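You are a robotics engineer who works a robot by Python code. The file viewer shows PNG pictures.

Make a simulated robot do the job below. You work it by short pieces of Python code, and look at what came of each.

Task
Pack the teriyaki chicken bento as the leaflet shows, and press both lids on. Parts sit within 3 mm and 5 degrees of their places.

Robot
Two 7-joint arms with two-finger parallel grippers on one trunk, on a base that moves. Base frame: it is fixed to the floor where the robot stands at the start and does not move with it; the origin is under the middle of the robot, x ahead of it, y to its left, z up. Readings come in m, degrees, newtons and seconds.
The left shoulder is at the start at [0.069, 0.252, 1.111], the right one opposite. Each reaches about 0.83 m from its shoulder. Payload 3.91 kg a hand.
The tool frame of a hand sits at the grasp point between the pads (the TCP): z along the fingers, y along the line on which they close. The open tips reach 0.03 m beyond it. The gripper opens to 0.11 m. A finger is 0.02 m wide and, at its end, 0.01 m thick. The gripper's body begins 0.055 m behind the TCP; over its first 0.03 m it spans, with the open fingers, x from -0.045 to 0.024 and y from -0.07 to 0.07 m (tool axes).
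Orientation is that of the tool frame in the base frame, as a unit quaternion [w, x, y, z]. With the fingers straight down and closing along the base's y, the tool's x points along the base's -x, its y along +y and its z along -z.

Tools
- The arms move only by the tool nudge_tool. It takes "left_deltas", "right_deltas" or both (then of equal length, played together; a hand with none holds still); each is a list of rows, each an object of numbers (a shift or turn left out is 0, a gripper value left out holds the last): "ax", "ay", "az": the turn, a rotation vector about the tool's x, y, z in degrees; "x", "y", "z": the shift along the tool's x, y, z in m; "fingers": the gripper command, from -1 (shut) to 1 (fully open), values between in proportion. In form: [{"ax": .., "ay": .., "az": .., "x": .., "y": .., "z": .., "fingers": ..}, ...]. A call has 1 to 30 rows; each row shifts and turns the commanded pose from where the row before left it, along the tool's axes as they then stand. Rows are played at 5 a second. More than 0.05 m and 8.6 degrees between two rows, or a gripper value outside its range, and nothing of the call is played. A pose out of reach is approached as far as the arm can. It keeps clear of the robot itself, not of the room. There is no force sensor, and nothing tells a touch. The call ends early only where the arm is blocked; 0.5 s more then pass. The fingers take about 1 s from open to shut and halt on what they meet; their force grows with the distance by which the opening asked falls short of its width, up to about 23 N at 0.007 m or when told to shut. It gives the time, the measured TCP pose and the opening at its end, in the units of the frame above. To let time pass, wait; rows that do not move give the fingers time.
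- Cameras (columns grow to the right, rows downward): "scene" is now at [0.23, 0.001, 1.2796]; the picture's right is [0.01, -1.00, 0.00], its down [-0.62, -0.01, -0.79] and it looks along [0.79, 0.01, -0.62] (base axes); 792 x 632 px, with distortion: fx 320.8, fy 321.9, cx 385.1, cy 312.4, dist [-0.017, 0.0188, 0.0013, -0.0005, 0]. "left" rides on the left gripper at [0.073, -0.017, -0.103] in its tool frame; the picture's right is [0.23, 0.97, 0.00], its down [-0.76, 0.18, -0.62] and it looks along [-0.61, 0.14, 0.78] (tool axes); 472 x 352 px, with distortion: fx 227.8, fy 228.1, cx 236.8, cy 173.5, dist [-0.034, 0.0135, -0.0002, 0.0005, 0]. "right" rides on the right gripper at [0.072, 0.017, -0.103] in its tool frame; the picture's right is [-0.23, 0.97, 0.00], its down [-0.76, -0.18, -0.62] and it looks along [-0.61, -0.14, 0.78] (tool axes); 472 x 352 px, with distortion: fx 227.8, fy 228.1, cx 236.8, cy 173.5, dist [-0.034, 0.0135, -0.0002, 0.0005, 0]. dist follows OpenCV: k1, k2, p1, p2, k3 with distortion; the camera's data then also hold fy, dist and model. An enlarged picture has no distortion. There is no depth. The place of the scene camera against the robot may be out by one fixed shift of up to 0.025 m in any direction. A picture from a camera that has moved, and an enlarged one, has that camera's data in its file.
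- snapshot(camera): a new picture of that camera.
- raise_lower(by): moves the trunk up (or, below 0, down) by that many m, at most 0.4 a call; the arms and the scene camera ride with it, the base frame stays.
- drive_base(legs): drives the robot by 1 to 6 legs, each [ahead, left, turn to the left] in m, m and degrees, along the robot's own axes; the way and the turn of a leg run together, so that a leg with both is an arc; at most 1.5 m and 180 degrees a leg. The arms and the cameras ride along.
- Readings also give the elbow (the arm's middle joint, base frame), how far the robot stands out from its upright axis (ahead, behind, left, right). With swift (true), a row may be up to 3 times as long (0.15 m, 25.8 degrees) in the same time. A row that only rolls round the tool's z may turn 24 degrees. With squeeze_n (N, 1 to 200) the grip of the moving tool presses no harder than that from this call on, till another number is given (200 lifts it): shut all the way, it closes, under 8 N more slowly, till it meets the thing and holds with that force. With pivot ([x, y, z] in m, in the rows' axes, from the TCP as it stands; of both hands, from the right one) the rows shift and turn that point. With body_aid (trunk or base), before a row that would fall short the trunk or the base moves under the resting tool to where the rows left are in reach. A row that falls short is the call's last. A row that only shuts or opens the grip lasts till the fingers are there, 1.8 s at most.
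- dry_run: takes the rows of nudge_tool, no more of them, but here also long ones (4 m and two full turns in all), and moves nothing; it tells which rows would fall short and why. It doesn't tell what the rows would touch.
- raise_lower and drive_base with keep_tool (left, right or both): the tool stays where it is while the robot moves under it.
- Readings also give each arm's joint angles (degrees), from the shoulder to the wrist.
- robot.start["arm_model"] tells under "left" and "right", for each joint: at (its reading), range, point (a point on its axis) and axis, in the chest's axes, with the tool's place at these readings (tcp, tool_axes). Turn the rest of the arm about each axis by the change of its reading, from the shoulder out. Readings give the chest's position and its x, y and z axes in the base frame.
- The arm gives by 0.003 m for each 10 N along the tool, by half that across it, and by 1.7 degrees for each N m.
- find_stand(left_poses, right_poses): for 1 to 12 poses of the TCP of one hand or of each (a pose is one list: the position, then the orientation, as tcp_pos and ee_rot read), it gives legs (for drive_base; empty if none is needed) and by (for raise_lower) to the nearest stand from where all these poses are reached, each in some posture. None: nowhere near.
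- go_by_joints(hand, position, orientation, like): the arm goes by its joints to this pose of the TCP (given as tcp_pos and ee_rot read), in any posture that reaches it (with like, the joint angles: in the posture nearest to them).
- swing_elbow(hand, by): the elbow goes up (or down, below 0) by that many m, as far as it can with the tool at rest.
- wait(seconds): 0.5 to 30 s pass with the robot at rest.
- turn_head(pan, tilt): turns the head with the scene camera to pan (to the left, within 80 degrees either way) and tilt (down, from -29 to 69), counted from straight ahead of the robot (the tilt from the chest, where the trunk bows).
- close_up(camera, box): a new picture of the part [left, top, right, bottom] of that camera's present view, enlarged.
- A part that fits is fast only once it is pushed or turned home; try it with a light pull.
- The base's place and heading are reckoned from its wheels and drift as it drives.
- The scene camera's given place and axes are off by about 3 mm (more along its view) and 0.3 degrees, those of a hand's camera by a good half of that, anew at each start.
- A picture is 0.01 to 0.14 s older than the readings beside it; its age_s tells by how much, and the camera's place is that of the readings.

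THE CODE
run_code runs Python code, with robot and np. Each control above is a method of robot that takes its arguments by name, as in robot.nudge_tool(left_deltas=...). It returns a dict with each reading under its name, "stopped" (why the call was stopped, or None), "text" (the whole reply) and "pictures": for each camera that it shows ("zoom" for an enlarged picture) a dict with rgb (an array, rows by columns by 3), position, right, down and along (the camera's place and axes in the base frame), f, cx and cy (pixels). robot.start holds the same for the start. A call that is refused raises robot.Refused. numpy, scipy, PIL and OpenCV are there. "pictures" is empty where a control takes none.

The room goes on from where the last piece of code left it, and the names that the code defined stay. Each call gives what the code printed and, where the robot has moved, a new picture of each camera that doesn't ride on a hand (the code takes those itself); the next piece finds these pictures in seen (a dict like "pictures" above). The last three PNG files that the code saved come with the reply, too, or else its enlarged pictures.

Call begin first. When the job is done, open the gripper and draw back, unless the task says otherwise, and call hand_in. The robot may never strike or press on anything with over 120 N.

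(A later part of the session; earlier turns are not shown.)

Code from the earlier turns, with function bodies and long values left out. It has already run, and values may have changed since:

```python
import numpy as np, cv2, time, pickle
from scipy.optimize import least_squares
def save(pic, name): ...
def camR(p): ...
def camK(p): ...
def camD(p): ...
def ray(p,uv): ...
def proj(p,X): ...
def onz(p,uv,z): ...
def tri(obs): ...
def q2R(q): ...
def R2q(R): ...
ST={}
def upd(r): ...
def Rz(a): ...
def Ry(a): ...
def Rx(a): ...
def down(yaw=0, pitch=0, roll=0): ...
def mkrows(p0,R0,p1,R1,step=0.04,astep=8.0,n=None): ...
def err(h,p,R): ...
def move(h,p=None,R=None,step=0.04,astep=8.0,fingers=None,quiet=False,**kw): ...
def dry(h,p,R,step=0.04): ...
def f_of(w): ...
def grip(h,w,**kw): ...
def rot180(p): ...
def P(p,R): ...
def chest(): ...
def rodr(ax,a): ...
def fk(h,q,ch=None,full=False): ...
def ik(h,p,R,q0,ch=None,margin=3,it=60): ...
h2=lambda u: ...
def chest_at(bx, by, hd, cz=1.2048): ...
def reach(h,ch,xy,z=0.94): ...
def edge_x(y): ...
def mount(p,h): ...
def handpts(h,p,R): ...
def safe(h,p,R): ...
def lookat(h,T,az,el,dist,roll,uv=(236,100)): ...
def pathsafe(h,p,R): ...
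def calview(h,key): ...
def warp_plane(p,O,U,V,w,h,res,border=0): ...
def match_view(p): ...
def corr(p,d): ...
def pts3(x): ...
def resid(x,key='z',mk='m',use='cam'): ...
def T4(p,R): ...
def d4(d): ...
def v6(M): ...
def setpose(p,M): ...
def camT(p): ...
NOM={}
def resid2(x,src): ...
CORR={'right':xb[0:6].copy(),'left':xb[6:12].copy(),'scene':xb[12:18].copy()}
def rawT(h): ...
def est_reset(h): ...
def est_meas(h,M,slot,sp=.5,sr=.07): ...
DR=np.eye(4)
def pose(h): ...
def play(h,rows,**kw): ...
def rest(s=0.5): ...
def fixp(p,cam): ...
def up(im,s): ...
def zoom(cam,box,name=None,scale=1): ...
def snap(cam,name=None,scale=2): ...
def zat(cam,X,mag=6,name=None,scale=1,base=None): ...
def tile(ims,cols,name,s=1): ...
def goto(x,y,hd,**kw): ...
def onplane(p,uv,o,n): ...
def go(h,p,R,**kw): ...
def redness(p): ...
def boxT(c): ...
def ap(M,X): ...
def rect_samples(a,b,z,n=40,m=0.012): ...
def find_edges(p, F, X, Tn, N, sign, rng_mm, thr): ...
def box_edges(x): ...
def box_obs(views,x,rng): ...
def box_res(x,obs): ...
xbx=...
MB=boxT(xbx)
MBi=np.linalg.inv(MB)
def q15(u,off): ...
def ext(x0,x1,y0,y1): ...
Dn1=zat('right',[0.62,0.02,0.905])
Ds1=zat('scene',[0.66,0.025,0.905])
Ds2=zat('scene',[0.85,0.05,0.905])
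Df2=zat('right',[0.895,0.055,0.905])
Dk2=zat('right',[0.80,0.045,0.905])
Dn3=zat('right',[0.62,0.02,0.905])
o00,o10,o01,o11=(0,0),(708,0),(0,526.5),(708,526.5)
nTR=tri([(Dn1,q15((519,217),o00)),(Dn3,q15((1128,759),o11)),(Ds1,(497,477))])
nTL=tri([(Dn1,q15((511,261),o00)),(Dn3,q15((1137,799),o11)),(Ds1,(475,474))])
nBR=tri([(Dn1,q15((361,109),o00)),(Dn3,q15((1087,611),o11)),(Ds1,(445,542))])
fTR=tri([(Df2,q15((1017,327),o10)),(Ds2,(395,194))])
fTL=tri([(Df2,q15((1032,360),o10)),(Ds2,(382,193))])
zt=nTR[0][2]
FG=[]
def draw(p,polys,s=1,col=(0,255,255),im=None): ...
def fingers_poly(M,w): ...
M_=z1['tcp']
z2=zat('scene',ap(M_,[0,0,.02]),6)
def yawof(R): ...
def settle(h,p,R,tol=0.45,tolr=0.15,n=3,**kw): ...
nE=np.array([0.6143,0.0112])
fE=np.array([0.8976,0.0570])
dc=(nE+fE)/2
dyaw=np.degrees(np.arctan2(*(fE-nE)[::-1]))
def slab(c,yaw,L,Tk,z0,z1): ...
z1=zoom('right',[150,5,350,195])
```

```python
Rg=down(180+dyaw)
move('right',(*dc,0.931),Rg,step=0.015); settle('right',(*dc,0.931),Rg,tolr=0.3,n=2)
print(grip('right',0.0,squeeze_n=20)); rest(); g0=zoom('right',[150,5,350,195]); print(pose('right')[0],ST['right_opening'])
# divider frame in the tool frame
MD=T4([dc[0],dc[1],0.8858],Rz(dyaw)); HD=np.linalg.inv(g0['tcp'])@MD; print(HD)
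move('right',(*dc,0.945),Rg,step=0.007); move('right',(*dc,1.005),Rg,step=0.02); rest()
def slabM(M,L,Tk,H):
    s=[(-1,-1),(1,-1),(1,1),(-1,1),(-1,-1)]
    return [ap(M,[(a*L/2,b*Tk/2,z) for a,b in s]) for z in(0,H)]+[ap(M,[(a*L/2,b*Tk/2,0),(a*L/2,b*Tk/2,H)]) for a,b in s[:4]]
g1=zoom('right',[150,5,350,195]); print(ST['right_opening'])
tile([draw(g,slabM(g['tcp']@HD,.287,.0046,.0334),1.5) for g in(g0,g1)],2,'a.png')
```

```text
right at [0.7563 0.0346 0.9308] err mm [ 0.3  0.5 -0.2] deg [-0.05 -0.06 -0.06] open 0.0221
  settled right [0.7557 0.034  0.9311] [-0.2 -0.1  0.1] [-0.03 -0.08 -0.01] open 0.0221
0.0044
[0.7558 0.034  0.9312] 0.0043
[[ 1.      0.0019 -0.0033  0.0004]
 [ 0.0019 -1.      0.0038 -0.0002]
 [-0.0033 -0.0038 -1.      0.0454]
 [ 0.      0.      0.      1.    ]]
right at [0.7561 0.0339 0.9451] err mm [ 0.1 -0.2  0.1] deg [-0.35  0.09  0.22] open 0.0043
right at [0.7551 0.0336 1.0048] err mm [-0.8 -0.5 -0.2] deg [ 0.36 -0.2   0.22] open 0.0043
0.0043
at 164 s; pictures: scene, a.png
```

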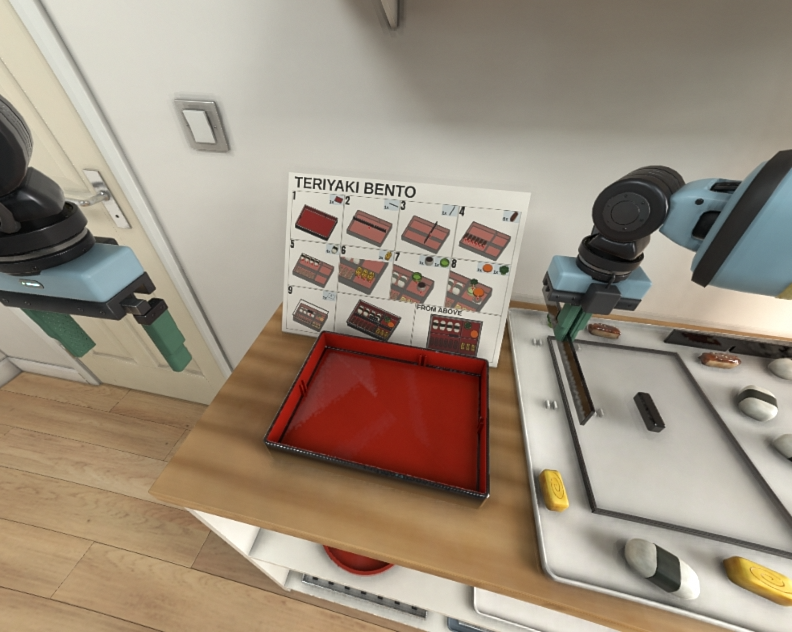

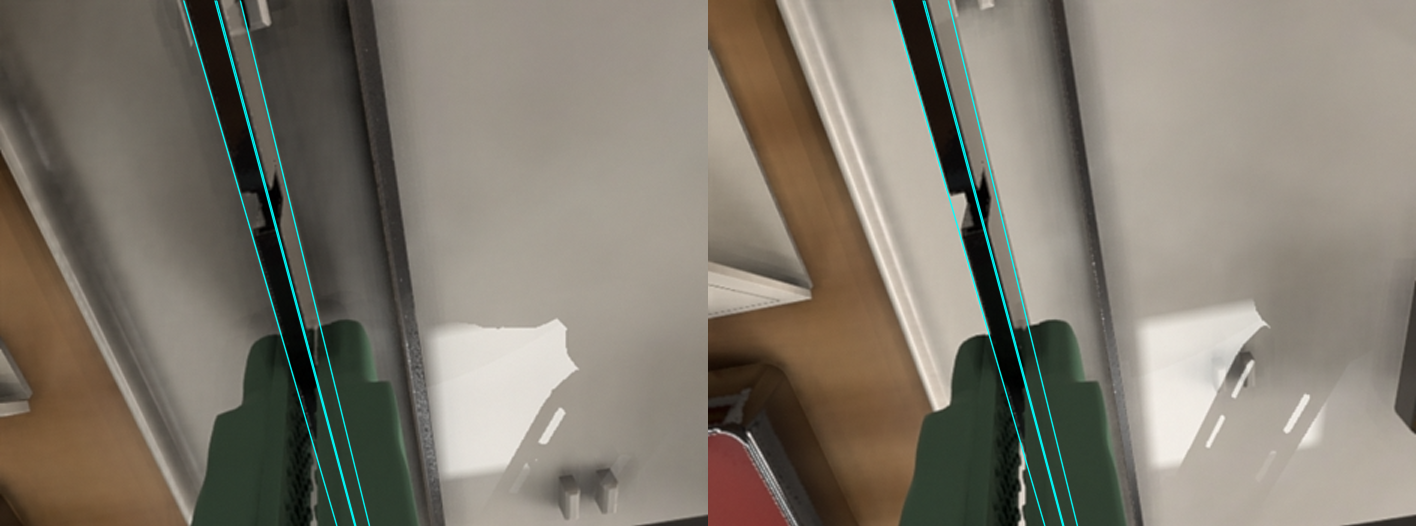

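```python
HD=T4([0.0003,0,0.0454],np.diag([1.,-1,-1])@Ry(-0.1))
print(HD)
def toolfor(Mobj,Hh): M=Mobj@np.linalg.inv(Hh); return M[:3,3],M[:3,:3]
def BT(u,v,z,yaw=0): return MB@T4([u/1000,v/1000,z],Rz(yaw))
go('right',(0.58,0.02,1.01),Rg,step=0.03); p_,R_=toolfor(BT(0,-0.2,0.96),HD)
go('right',(0.58,0.03,1.01),R_,astep=6); go('right',p_,R_,step=0.03)
p_,R_=toolfor(BT(0,-0.2,0.934),HD); go('right',p_,R_,step=0.015); settle('right',p_,R_); print(ST['right_joint angles'])
eL=zat('scene',ap(MB,[-.14,0,.925])); eR=zat('scene',ap(MB,[.14,0,.925]))
tile([eL,eR],2,'a.png')
print(dry('left',ap(MB,[-.19,0.0,1.0]),down(-83)))
```

```text
[[ 1.      0.     -0.0017  0.0003]
 [ 0.     -1.      0.      0.    ]
 [-0.0017  0.     -1.      0.0454]
 [ 0.      0.      0.      1.    ]]
right at [0.5795 0.0204 1.011 ] err mm [-0.5  0.4  1. ] deg [ 0.2  -0.08 -0.39] open 0.0043
right at [0.5804 0.031  1.0085] err mm [ 0.4  1.  -1.5] deg [-0.29  0.05 -0.08] open 0.0043
right at [0.5851 0.2696 1.007 ] err mm [-1.7 -0.1  1.6] deg [-0.03  0.2   0.06] open 0.0043
right at [0.5867 0.2698 0.9795] err mm [-0.1  0.1  0.1] deg [ 0.13 -0.09  0.13] open 0.0043
  settled right [0.5862 0.2703 0.9788] [-0.6  0.6 -0.6] [-0.07  0.32  0.16] open 0.0043
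[115.8, 12.9, -101.8, 91.9, 95.5, -79.2, 0.9]
left hand would fall short: row 6, 7, 8, 9, 10, 11, 12 (row 6: joint 7 at its end (1 is at the shoulder); short by 0.005 m and 3.0 degrees; another posture of the arm reaches the last pose; with body_aid the robot looks for a place from which the rows are in reach)
at 175 s; pictures: scene, a.png
```

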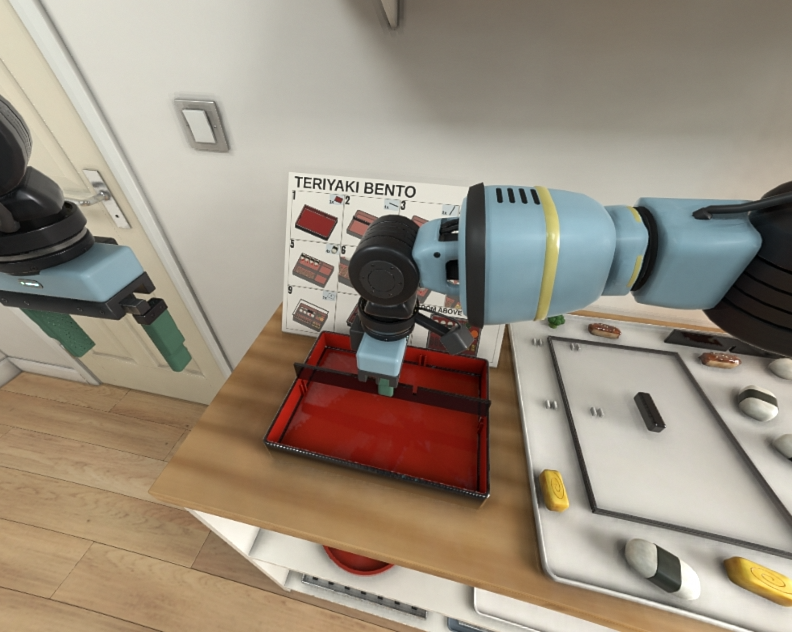

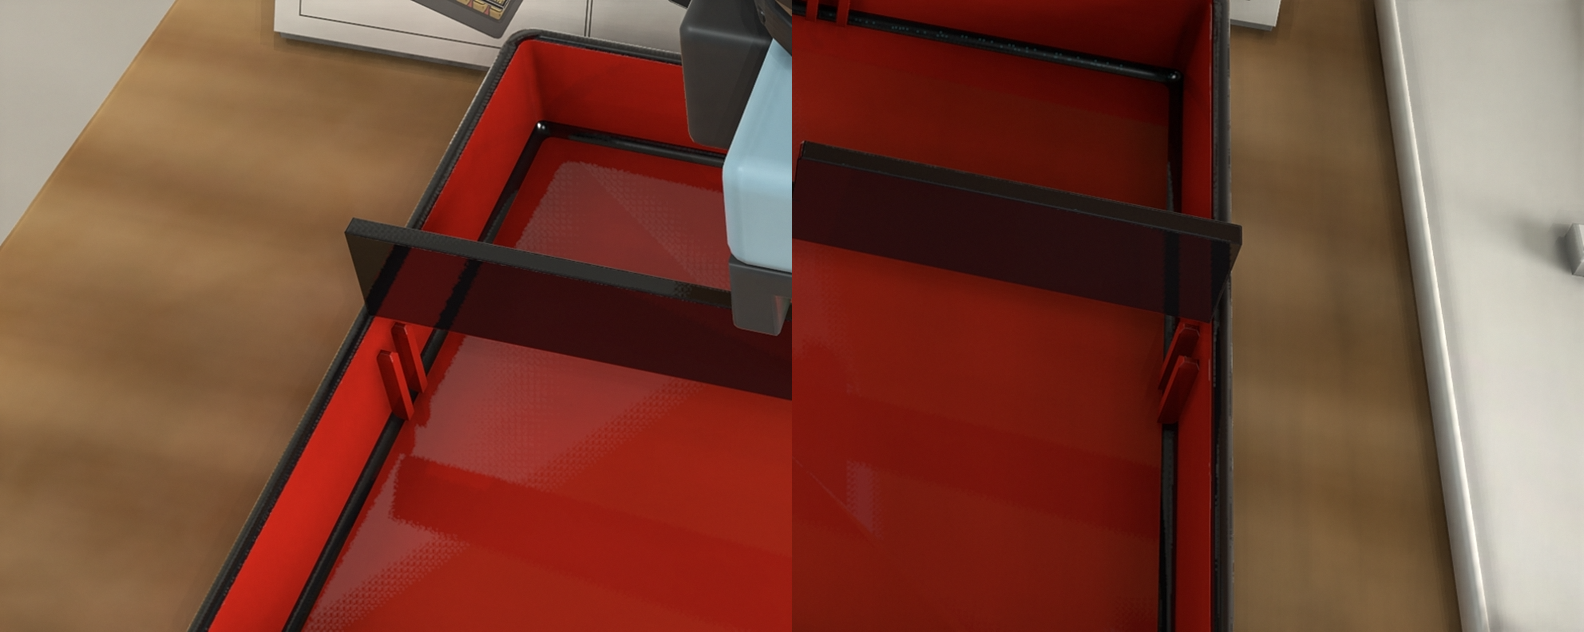

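```python
def align_box(ps,trans=False,verbose=True):
    ps=[dict(p) for p in ps]; base=[camT(p) for p in ps]; d=np.zeros(6)
    for p in ps: p['F']=redness(p)
    for rng in(3.5,2,1.3):
        cur=[setpose(p,b@d4(d)) for p,b in zip(ps,base)]
        obs=box_obs(cur,xbx,rng); ids=[[c is o[0] for c in cur].index(True) for o in obs]
        def f(dd):
            cc=[setpose(p,b@d4(dd)) for p,b in zip(ps,base)]
            return np.r_[box_res(xbx,[(cc[i],)+o[1:] for i,o in zip(ids,obs)]),dd[:3]/0.001*(0.5 if trans else 1.5),dd[3:]/0.003*0.5]
        s=least_squares(f,d,loss='cauchy',f_scale=0.5,x_scale=0.001); d=s.x
    if verbose: print('align',np.round(d[:3]*1000,1),np.round(np.degrees(d[3:]),2),len(s.fun),np.round(np.median(np.abs(s.fun)),2))
    return [setpose(p,b@d4(d)) for p,b in zip(ps,base)]
eLa,eRa=align_box([eL,eR])
Mo=T4(*pose('right'))@HD; print(ap(MBi@Mo,[(-.1435,-.0023,.0334),(.1435,-.0023,.0334)])*1000)
for p,us in((eLa,[(345,232),(352,218)]),(eRa,[(1241-792,243),(1242-792,226)])):
    print(ap(MBi,onz(p,us,Mo[2,3]+.0334))*1000)
print(ap(MBi,onz(eLa,[(367,314)],Mo[2,3]))*1000,ap(MBi,onz(eRa,[(1212-792,322)],Mo[2,3]))*1000)
print('ribs',ap(MBi,onz(eLa,[(389,354),(404,325)],0.9162))*1000)
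tile([draw(p,slabM(Mo,.287,.0046,.0334)) for p in(eLa,eRa)],2,'a.png')
```

```text
align [-0.1  0.1  0.2] [ 0.03 -0.    0.  ] 209 0.26
[[-144.1547   -3.5343  966.6963]
 [ 142.8441   -2.7354  966.8746]]
[[-144.029    -5.5329  966.7728]
 [-144.2645   -1.0026  966.7728]]
[[143.5357  -4.7323 966.7728]
 [143.7991  -0.1567 966.7728]]
[-144.4131   -5.9175  933.3728] [144.1603  -4.8286 933.3728]
ribs [[-141.564    -5.5826  916.2   ]
 [-141.557     4.0708  916.2   ]]
at 175 s; pictures: a.png
```

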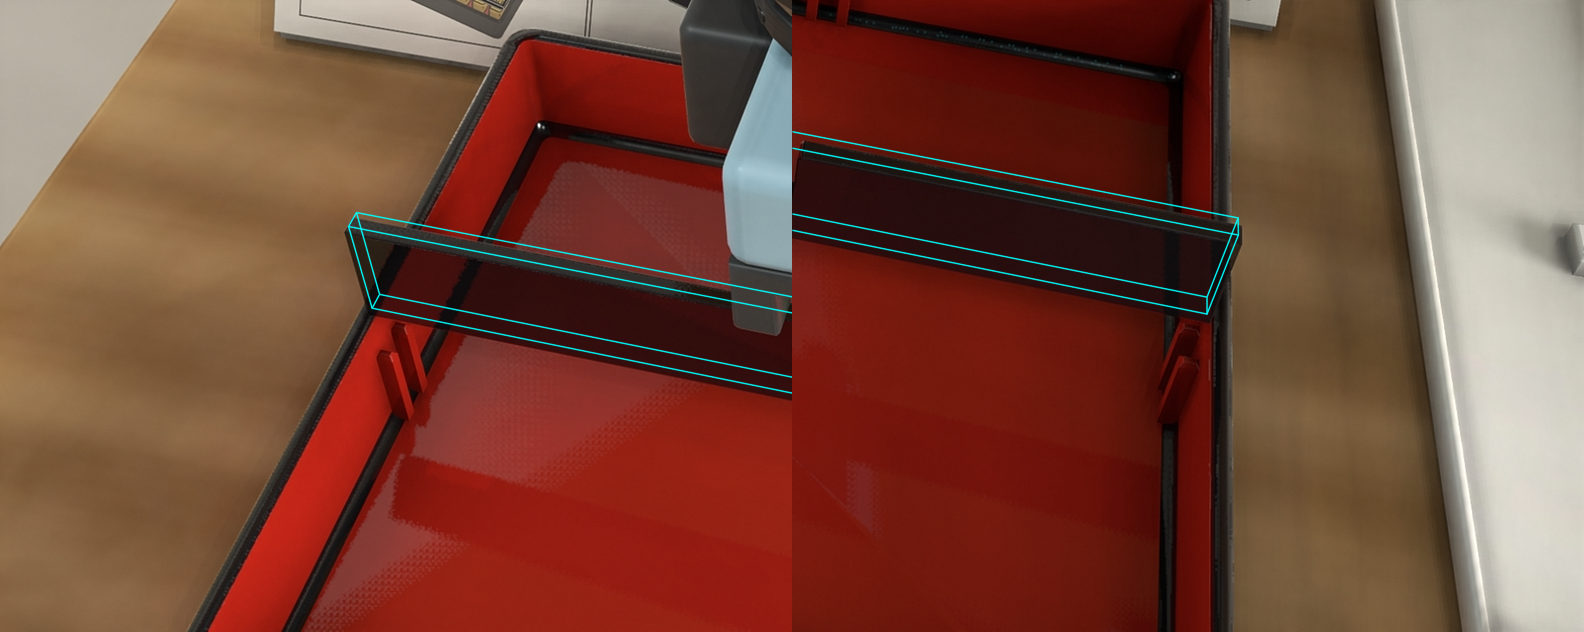

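```python
hz=[zoom('right',[0,0,236,176]),zoom('right',[236,0,472,176]),zoom('right',[118,20,354,196])]
hza=align_box(hz,trans=True)
Mt=camT(hza[0])@np.linalg.inv(NOM['right']@d4(CORR['right'])); print('by right cam',ap(MBi@Mt@HD,[(-.1435,0,0),(.1435,0,0)])*1000)
def boxpolys(M=None):
    M=MB if M is None else M; s=[(-1,-1),(1,-1),(1,1),(-1,1),(-1,-1)]; out=[]
    for a,b,z in((xbx[3],xbx[4],xbx[5]),(xbx[6],xbx[7],xbx[8])):
        for k in range(4): out.append(ap(M,np.linspace((s[k][0]*a,s[k][1]*b,z),(s[k+1][0]*a,s[k+1][1]*b,z),20)))
    return out
tile([draw(p,boxpolys()+slabM(p['tcp']@HD,.287,.0046,.0334),1.5) for p in hz],2,'a.png')
pl=ap(MB,[-.215,0.0,1.0]); print(pl)
for y in(-25,-40): print(dry('left',pl,down(y)))
```

```text
align [ 2.8 -3.2  0.3] [-0.22 -0.55 -0.43] 161 0.12
by right cam [[-142.6443   -2.736   931.5683]
 [ 144.3547   -2.0067  931.4359]]
[0.5624 0.4831 1.    ]
every row is in reach
left hand would fall short: row 6, 7 (row 6: joint 7 at its end (1 is at the shoulder); short by 0.009 m and 3.0 degrees; another posture of the arm reaches the last pose; with body_aid the robot looks for a place from which the rows are in reach)
at 175 s; pictures: scene, a.png
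```

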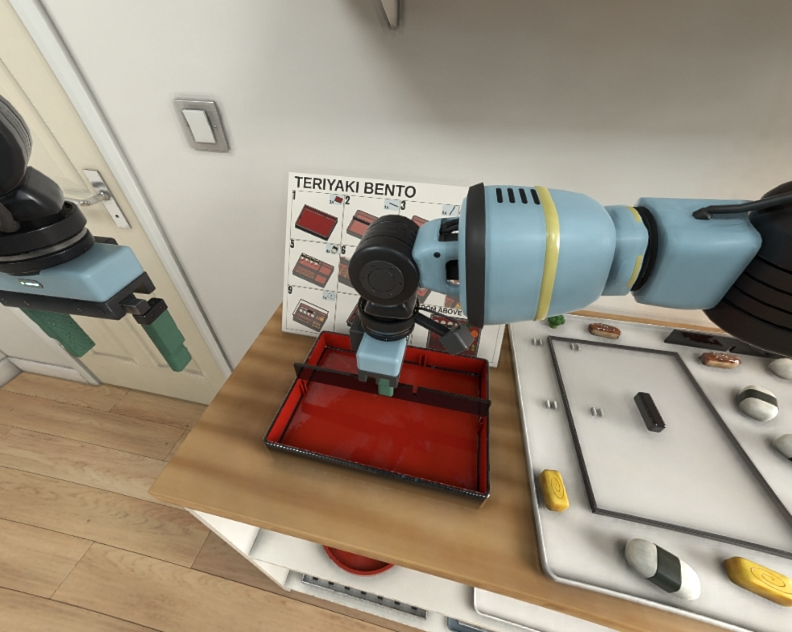

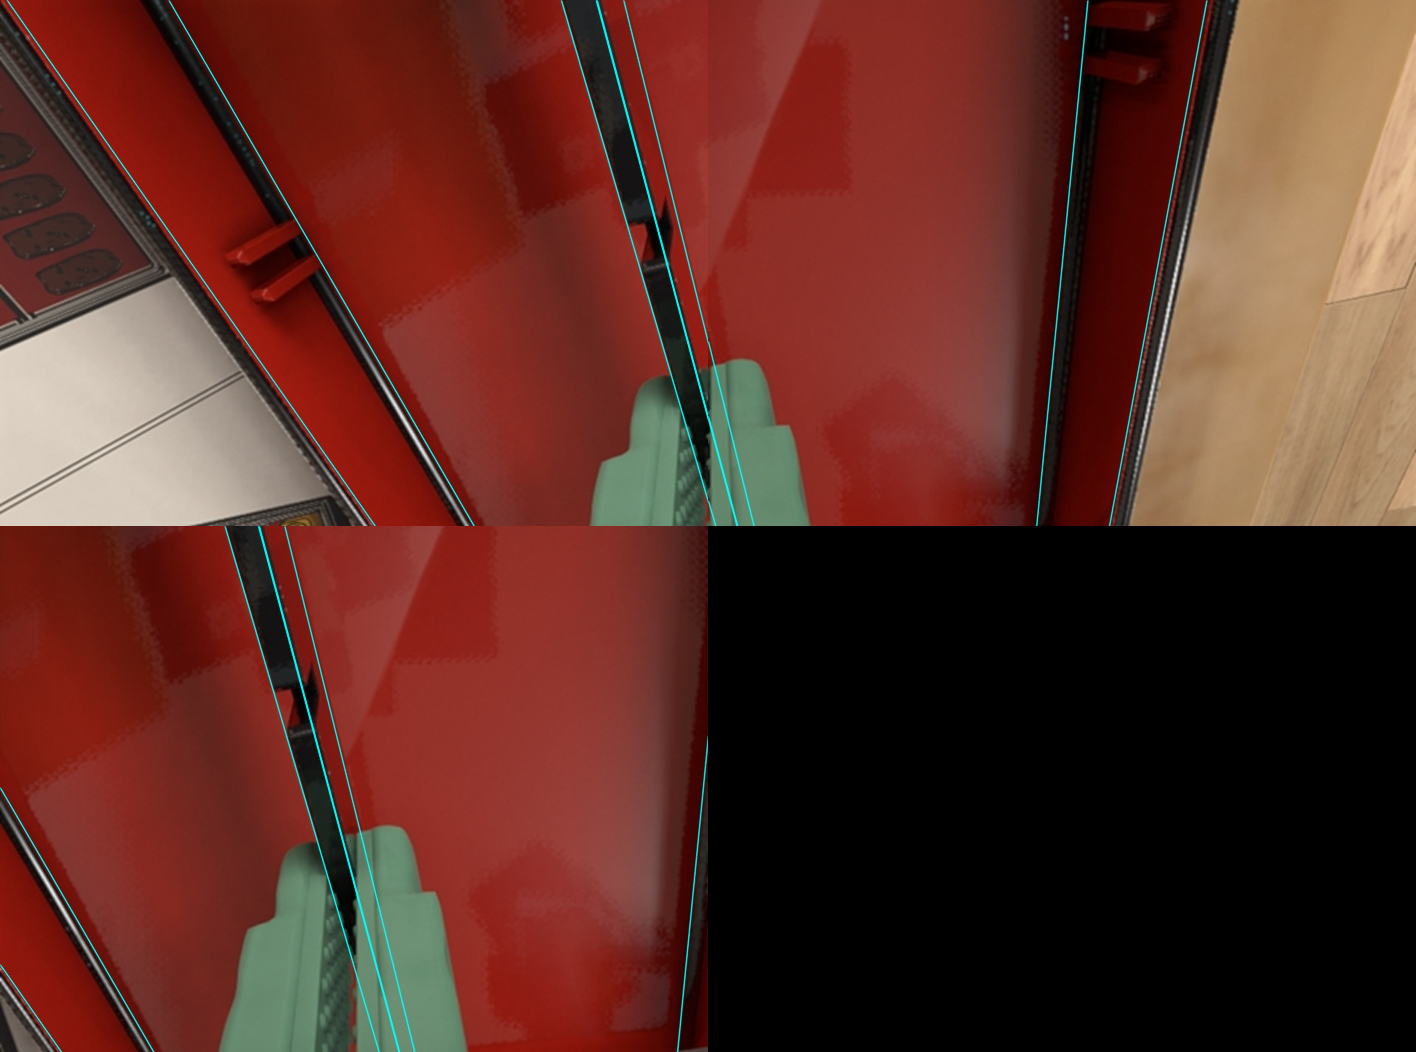

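```python
for y in(100,190,277): go('left',(0.48,0.53,1.08),down(y))
print(ST['left_joint angles'])
pl=ap(MB,[-.195,-0.017,1.02]); go('left',pl,down(277)); rest()
lz=zat('left',ap(MB,[-.143,0,.925]),4); Mo=T4(*pose('right'))@HD
save(draw(lz,boxpolys()+slabM(Mo,.287,.0046,.0334),2),'a.png')
```

```text
left at [0.4804 0.5297 1.0807] err mm [ 0.4 -0.3  0.7] deg [-0.21  0.05 -0.02] open 0.1099
left at [0.4803 0.5296 1.0802] err mm [ 0.3 -0.4  0.2] deg [ 0.02 -0.19 -0.01] open 0.1099
left at [0.4803 0.5295 1.0804] err mm [ 0.3 -0.5  0.4] deg [ 0.14 -0.13  0.25] open 0.1099
[144.1, 50.5, -121.6, 110.1, -71.6, 79.5, 129.5]
left at [0.5491 0.4596 1.0188] err mm [ 1.3 -1.6 -1.2] deg [ 0.05  0.2  -0.15] open 0.1099
at 185 s; pictures: scene, a.png
```

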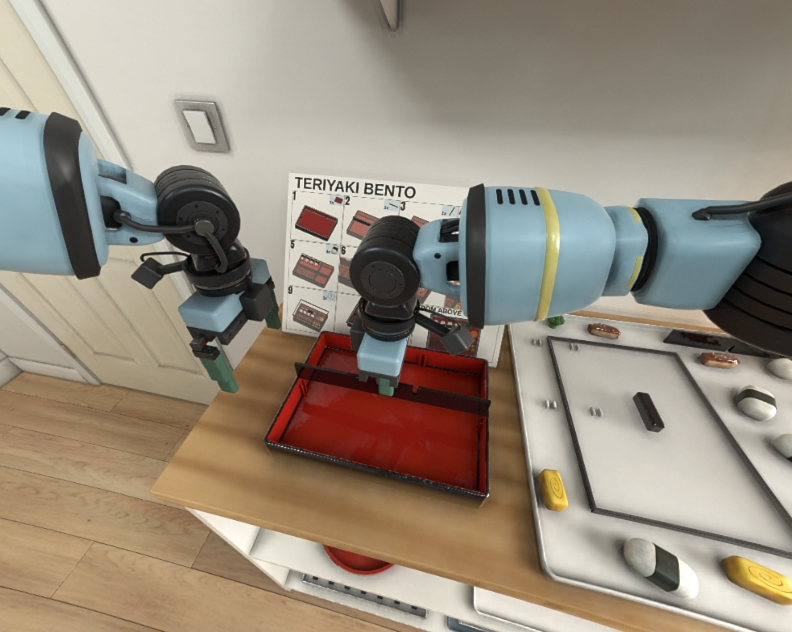

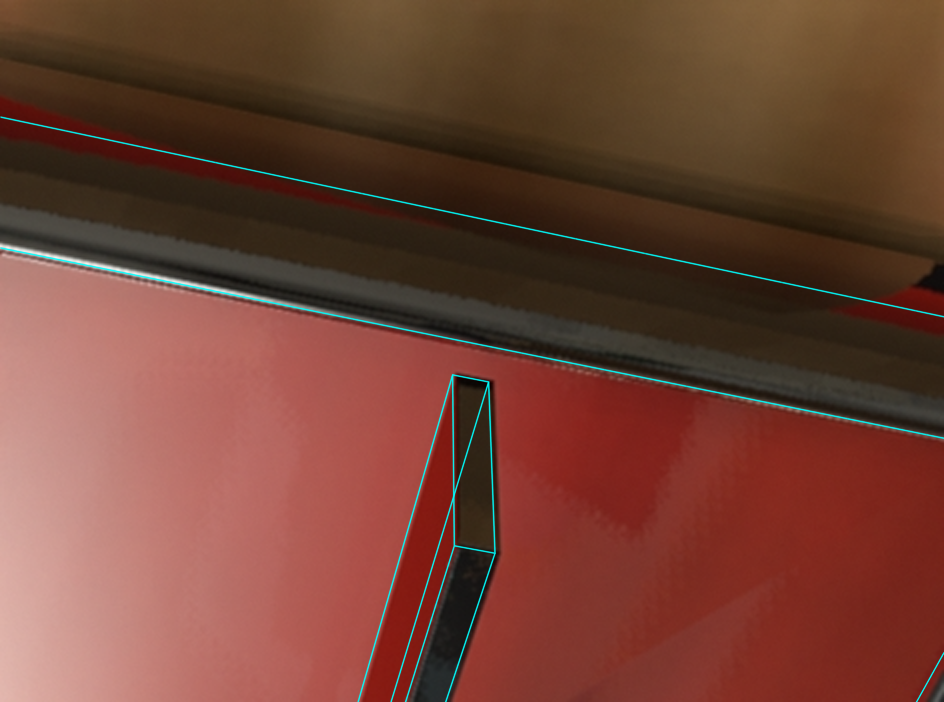

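```python
go('left',(0.50,0.52,1.06),down(277)); go('left',(0.50,0.52,1.06),down(187)); go('left',(0.50,0.52,1.06),down(97))
pl=ap(MB,[-.185,0.017,1.03]); Rl=down(97,-14); print(ap(MBi@T4(pl,Rl)@NOM['left'],[0,0,0]))
go('left',pl,Rl); rest(); print(ST['left_joint angles'])
lz=zat('left',ap(MB,[-.143,0,.925]),4); Mo=T4(*pose('right'))@HD
save(draw(lz,boxpolys()+slabM(Mo,.287,.0046,.0334),2),'a.png')
```

```text
left at [0.4999 0.5201 1.0602] err mm [-0.1  0.1  0.2] deg [-0.05 -0.06 -0.25] open 0.1099
left at [0.4999 0.5199 1.0598] err mm [-0.1 -0.1 -0.2] deg [0.08 0.2  0.28] open 0.1099
left at [0.4992 0.5196 1.0603] err mm [-0.8 -0.4  0.3] deg [ 0.01 -0.14 -0.23] open 0.1099
[-0.139   0.0343  1.148 ]
left at [0.5822 0.4549 1.032 ] err mm [-0.5 -0.3  2. ] deg [ 0.14 -0.08  0.1 ] open 0.1099
[119.0, 37.6, -102.7, 90.1, -71.0, 74.9, -53.5]
at 194 s; pictures: scene, a.png
```

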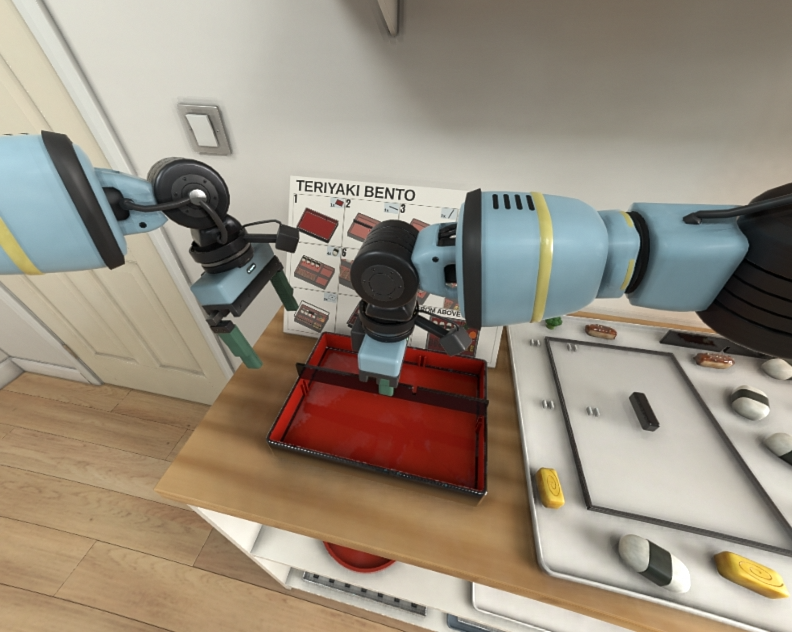

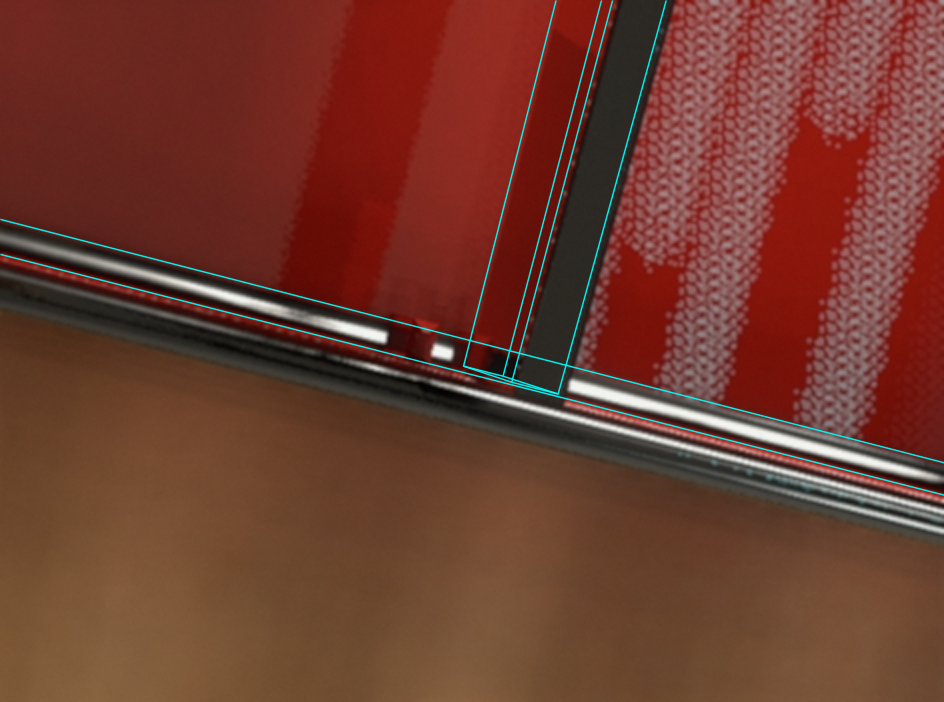

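```python
pl=ap(MB,[-.165,-0.0175,1.03]); go('left',pl,Rl); rest()
lz=zat('left',ap(MB,[-.143,0,.925]),6); Mo=T4(*pose('right'))@HD; print(ap(MBi,lz['position']), ap(MBi@Mo,[(-.1435,0,0),(.1435,0,0)])*1000)
ribp=[ap(MB,[(-.1412,v,.888),(-.1412,v,.9162)]) for v in(-.0052,.0041)]
tile([up(lz['rgb'],1.5),draw(lz,boxpolys()+slabM(Mo,.287,.0046,.0334)+ribp,1.5)],2,'a.png')
```

```text
left at [0.5518 0.4316 1.0291] err mm [ 1.   0.2 -0.9] deg [-0.49  0.18  0.08] open 0.1099
[-0.1215  0.0011  1.1462] [[-144.5581   -0.9307  934.0715]
 [ 142.4393   -0.5956  932.9069]]
at 195 s; pictures: scene, a.png
```

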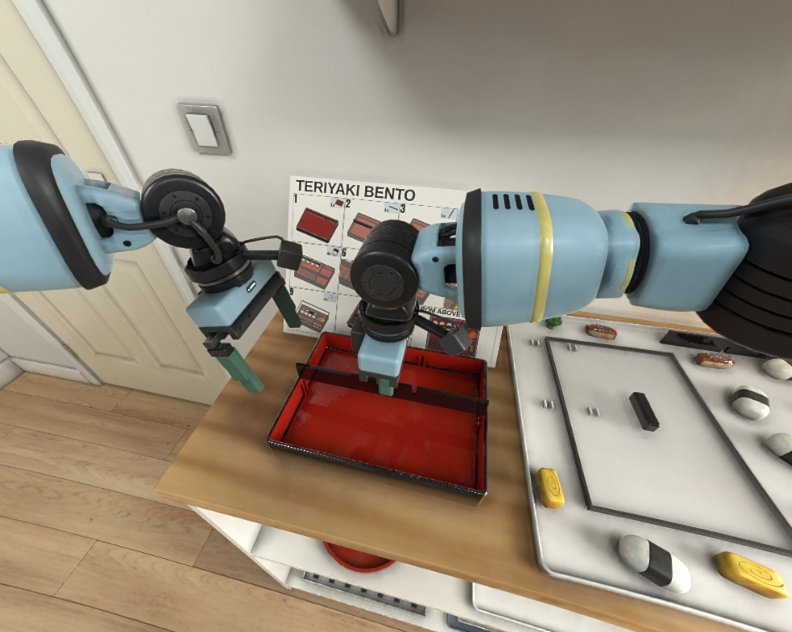

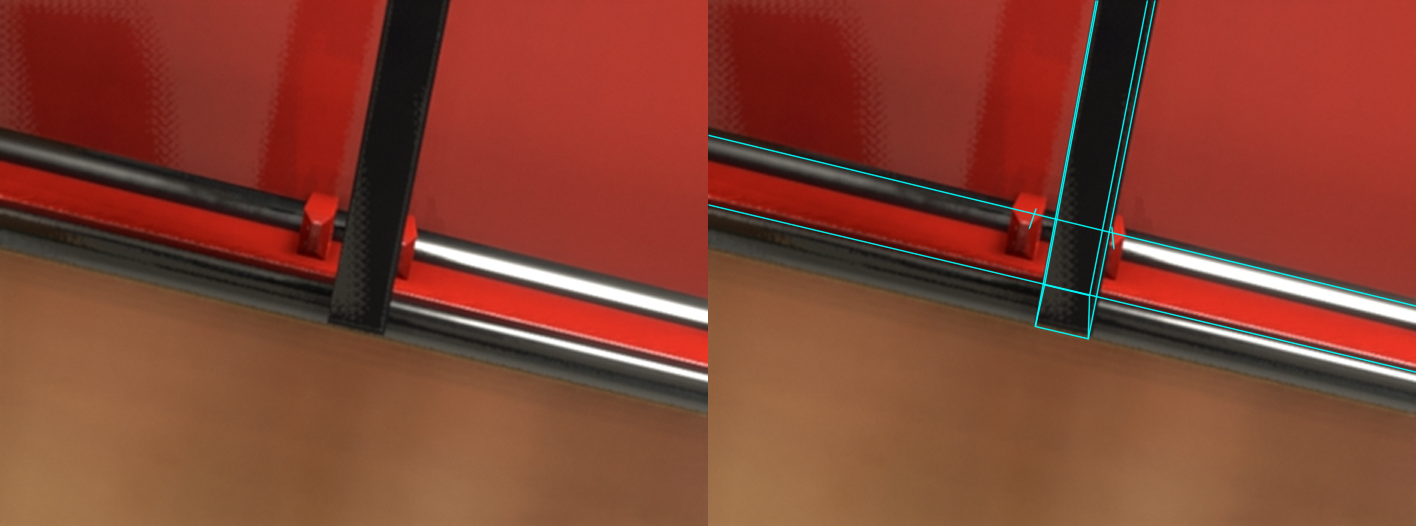

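```python
p_,R_=toolfor(BT(0,0,0.933),HD); settle('right',p_,R_,n=2)
p_,R_=toolfor(BT(0,0,0.9195),HD); move('right',p_,R_,step=0.005); rest(); snap('right')
def divcheck():
    lz=zat('left',ap(MB,[-.143,0,.925]),6); Mo=T4(*pose('right'))@HD; print(ap(MBi@Mo,[(-.1435,0,0),(.1435,0,0)])*1000)
    eR=zat('scene',ap(MB,[.14,0,.915])); eL=zat('scene',ap(MB,[-.14,0,.915]))
    tile([up(lz['rgb'],1.5),up(eL['rgb'][180:450,230:570],2),up(eR['rgb'][180:450,230:570],2)],3,'a.png')
divcheck()
```

```text
settled right [0.5867 0.2696 0.9783] [-0.3 -0.1 -0.1] [0.09 0.07 0.03] open 0.0043
right at [0.5871 0.2696 0.9648] err mm [ 0.1 -0.1 -0.1] deg [0.05 0.04 0.02] open 0.0043
[[-143.4701    0.176   919.5654]
 [ 143.5291    0.4391  918.9503]]
at 198 s; pictures: scene
```

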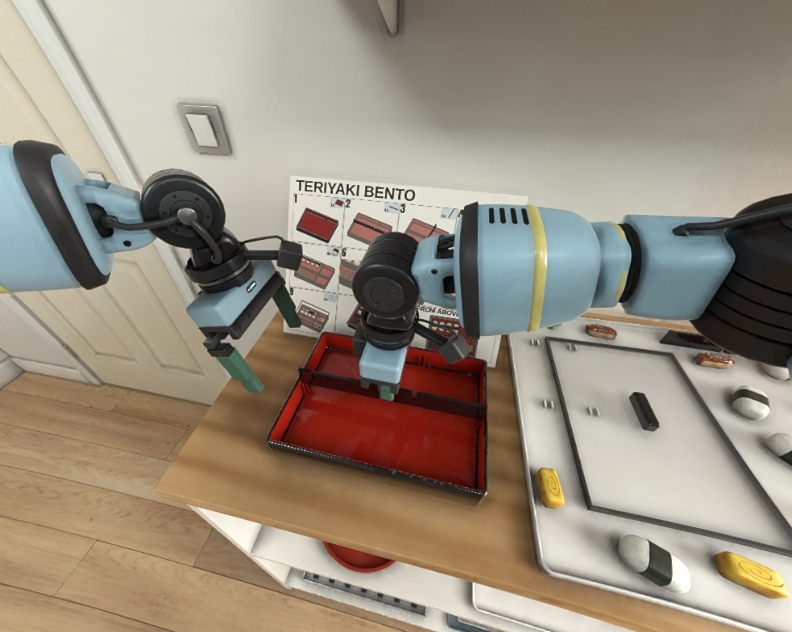

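View /workdir/runs/start0/a.png

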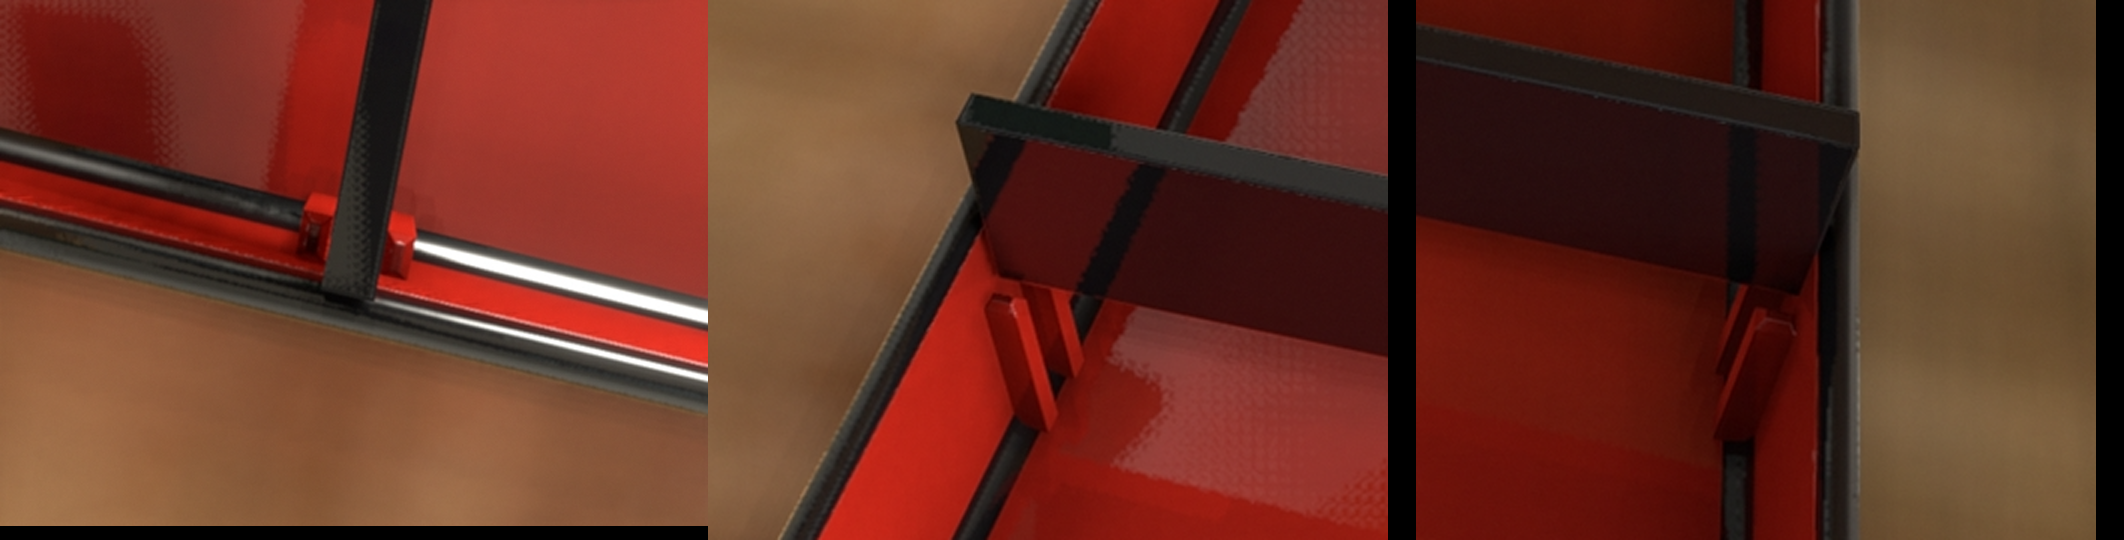

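```python
def divcheck():
    lz=zat('left',ap(MB,[-.143,0,.925]),6); Mo=T4(*pose('right'))@HD; print(ap(MBi@Mo,[(-.1435,0,0),(.1435,0,0)])*1000)
    eR=zat('scene',ap(MB,[.14,0,.915])); eL=zat('scene',ap(MB,[-.14,0,.915]))
    tile([lz['rgb'],up(eL['rgb'][200:440,250:550],1.5),up(eR['rgb'][200:440,250:550],1.5)],3,'a.png')
p_,R_=toolfor(BT(0,-0.3,0.9195),HD); move('right',p_,pose('right')[1])
p_,R_=toolfor(BT(0,-0.3,0.906),HD); move('right',p_,pose('right')[1],step=0.003); rest(); snap('right'); divcheck()
```

```text
right at [0.5867 0.2698 0.9648] err mm [-0.   0.1 -0.1] deg [0.02 0.02 0.  ] open 0.0043
right at [0.5865 0.2678 0.9504] err mm [-0.2 -1.9 -1. ] deg [-0.02  0.02  0.  ] open 0.0043
[[-142.255    -0.7675  905.8058]
 [ 144.7439   -0.507   905.0504]]
at 200 s; pictures: scene, a.png
```

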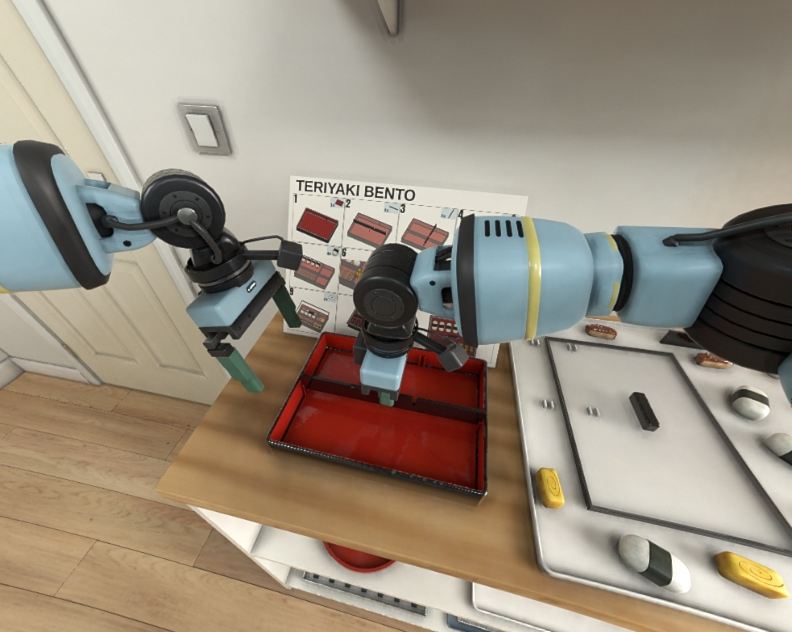

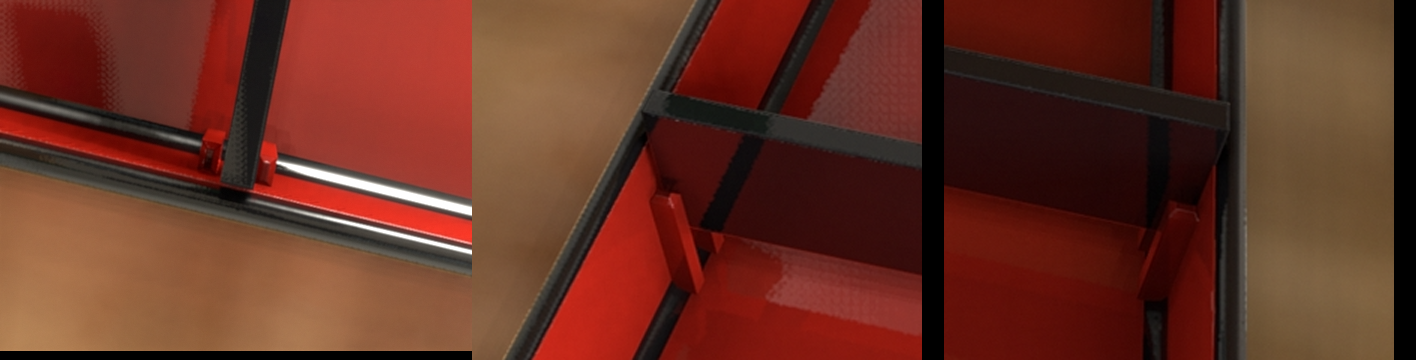

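```python
def rel(h,d,**kw): return move(h,pose(h)[0]+np.array(d,float),pose(h)[1],**kw)
rel('right',ap(MB,[-.0005,0,0])-ap(MB,[0,0,0])+[0,0,-0.013],step=0.003); rest(); snap('right'); print(pose('right')[0][2]-0.0454)
rel('right',[0,0,0.8872+0.0454-pose('right')[0][2]],step=0.002); rest(); snap('right'); print(pose('right')[0][2]-0.0454)
grip('right',0.02); rest(); rel('right',[0,0,0.05],step=0.015); rest()
divcheck()
eLa,eRa=align_box([zat('scene',ap(MB,[-.14,0,.915])),zat('scene',ap(MB,[.14,0,.915]))])
tile([draw(p,slabM(BT(0,-0.2,.888),.287,.0046,.0334)) for p in(eLa,eRa)],2,'b.png')
```

```text
right at [0.5866 0.2693 0.938 ] err mm [0.1 0.5 0.2] deg [0.02 0.02 0.  ] open 0.0043
0.8929828268298565
right at [0.5867 0.2697 0.9328] err mm [-0.1  0.1  0.2] deg [-0.01 -0.   -0.03] open 0.0044
0.8876433810456695
right at [0.5868 0.2699 0.9827] err mm [-0.1 -0.  -0.2] deg [0.04 0.07 0.03] open 0.0203
[[-143.8634    0.1806  937.7368]
 [ 143.1344   -0.3616  936.7534]]
align [-0.1  0.  -0. ] [0.04 0.   0.04] 243 0.25
at 206 s; pictures: scene, a.png, b.png
```

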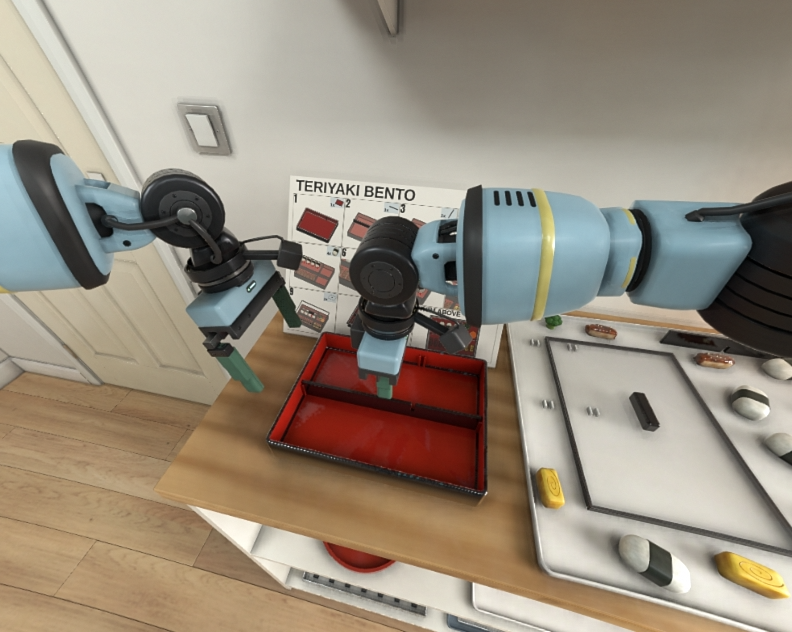

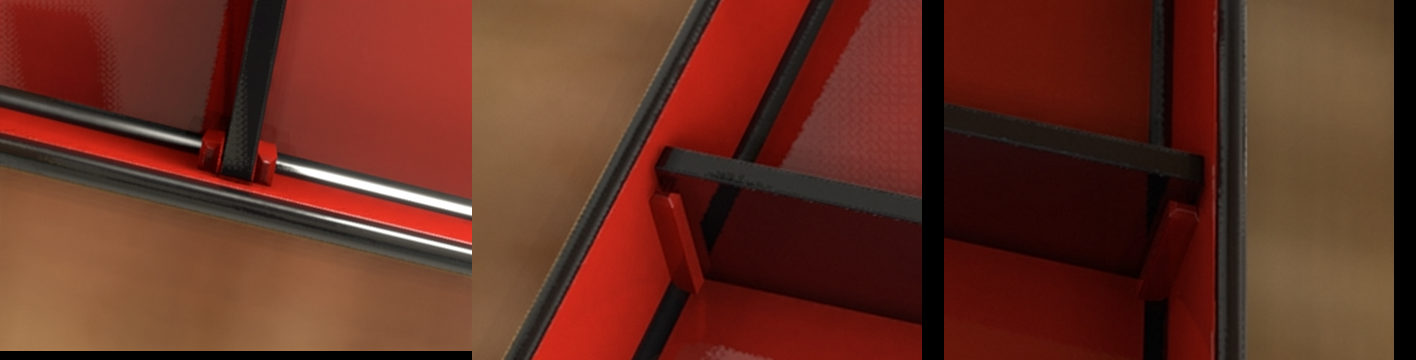

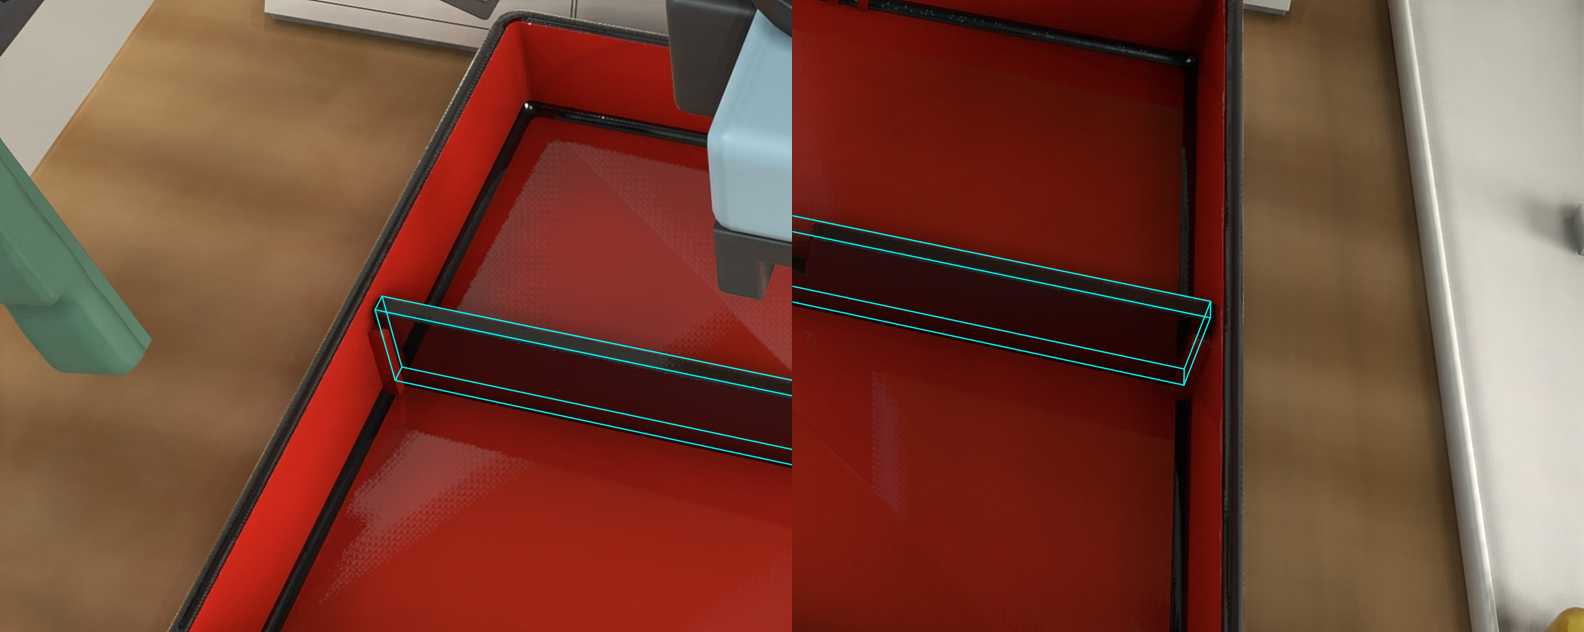

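```python
def relpos(x,y,z):
    bx,by,bh=ST['robot x, y, heading']; return ap(DR,np.array([bx,by,0])+Rz(bh)@np.array([x,y,z]))
go('left',(0.48,0.52,1.08),down(97)); go('left',relpos(0.33,0.33,1.05),down(60))
go('right',(0.58,0.25,1.05),down(97)); go('right',relpos(0.44,-0.25,1.06),down(45)); print(ST['right_joint angles'],ST['left_joint angles'])
goto(0.11,-0.03,19.7); goto(0.11,-0.03,55); goto(0.148,-0.03,55)
r=upd(robot.turn_head(pan=-40,tilt=42)); print(r['stopped'],ST['head pan, tilt']); rest()
```

```text
left at [0.4801 0.5194 1.0814] err mm [ 0.1 -0.6  1.4] deg [ 0.5  -0.29 -0.35] open 0.1099
left at [0.3398 0.5427 1.05  ] err mm [0.8 0.2 0. ] deg [0.08 0.05 0.  ] open 0.1099
right at [0.5806 0.2498 1.0505] err mm [ 0.6 -0.2  0.5] deg [-0.11 -0.01 -0.02] open 0.0203
right at [0.6362 0.0344 1.0603] err mm [-1.8  0.9  0.3] deg [-0.05 -0.13 -0.37] open 0.0203
[128.4, 53.1, -103.5, 115.5, 100.4, -86.6, 35.9] [131.1, 78.5, -103.9, 136.0, -82.0, 91.9, -82.5]
base [0.114, -0.0274, 19.5] None
base [0.109, -0.0308, 55.2] None
base [0.1486, -0.0318, 55.5] None
None [-39.9, 42.0]
at 220 s; pictures: scene
```

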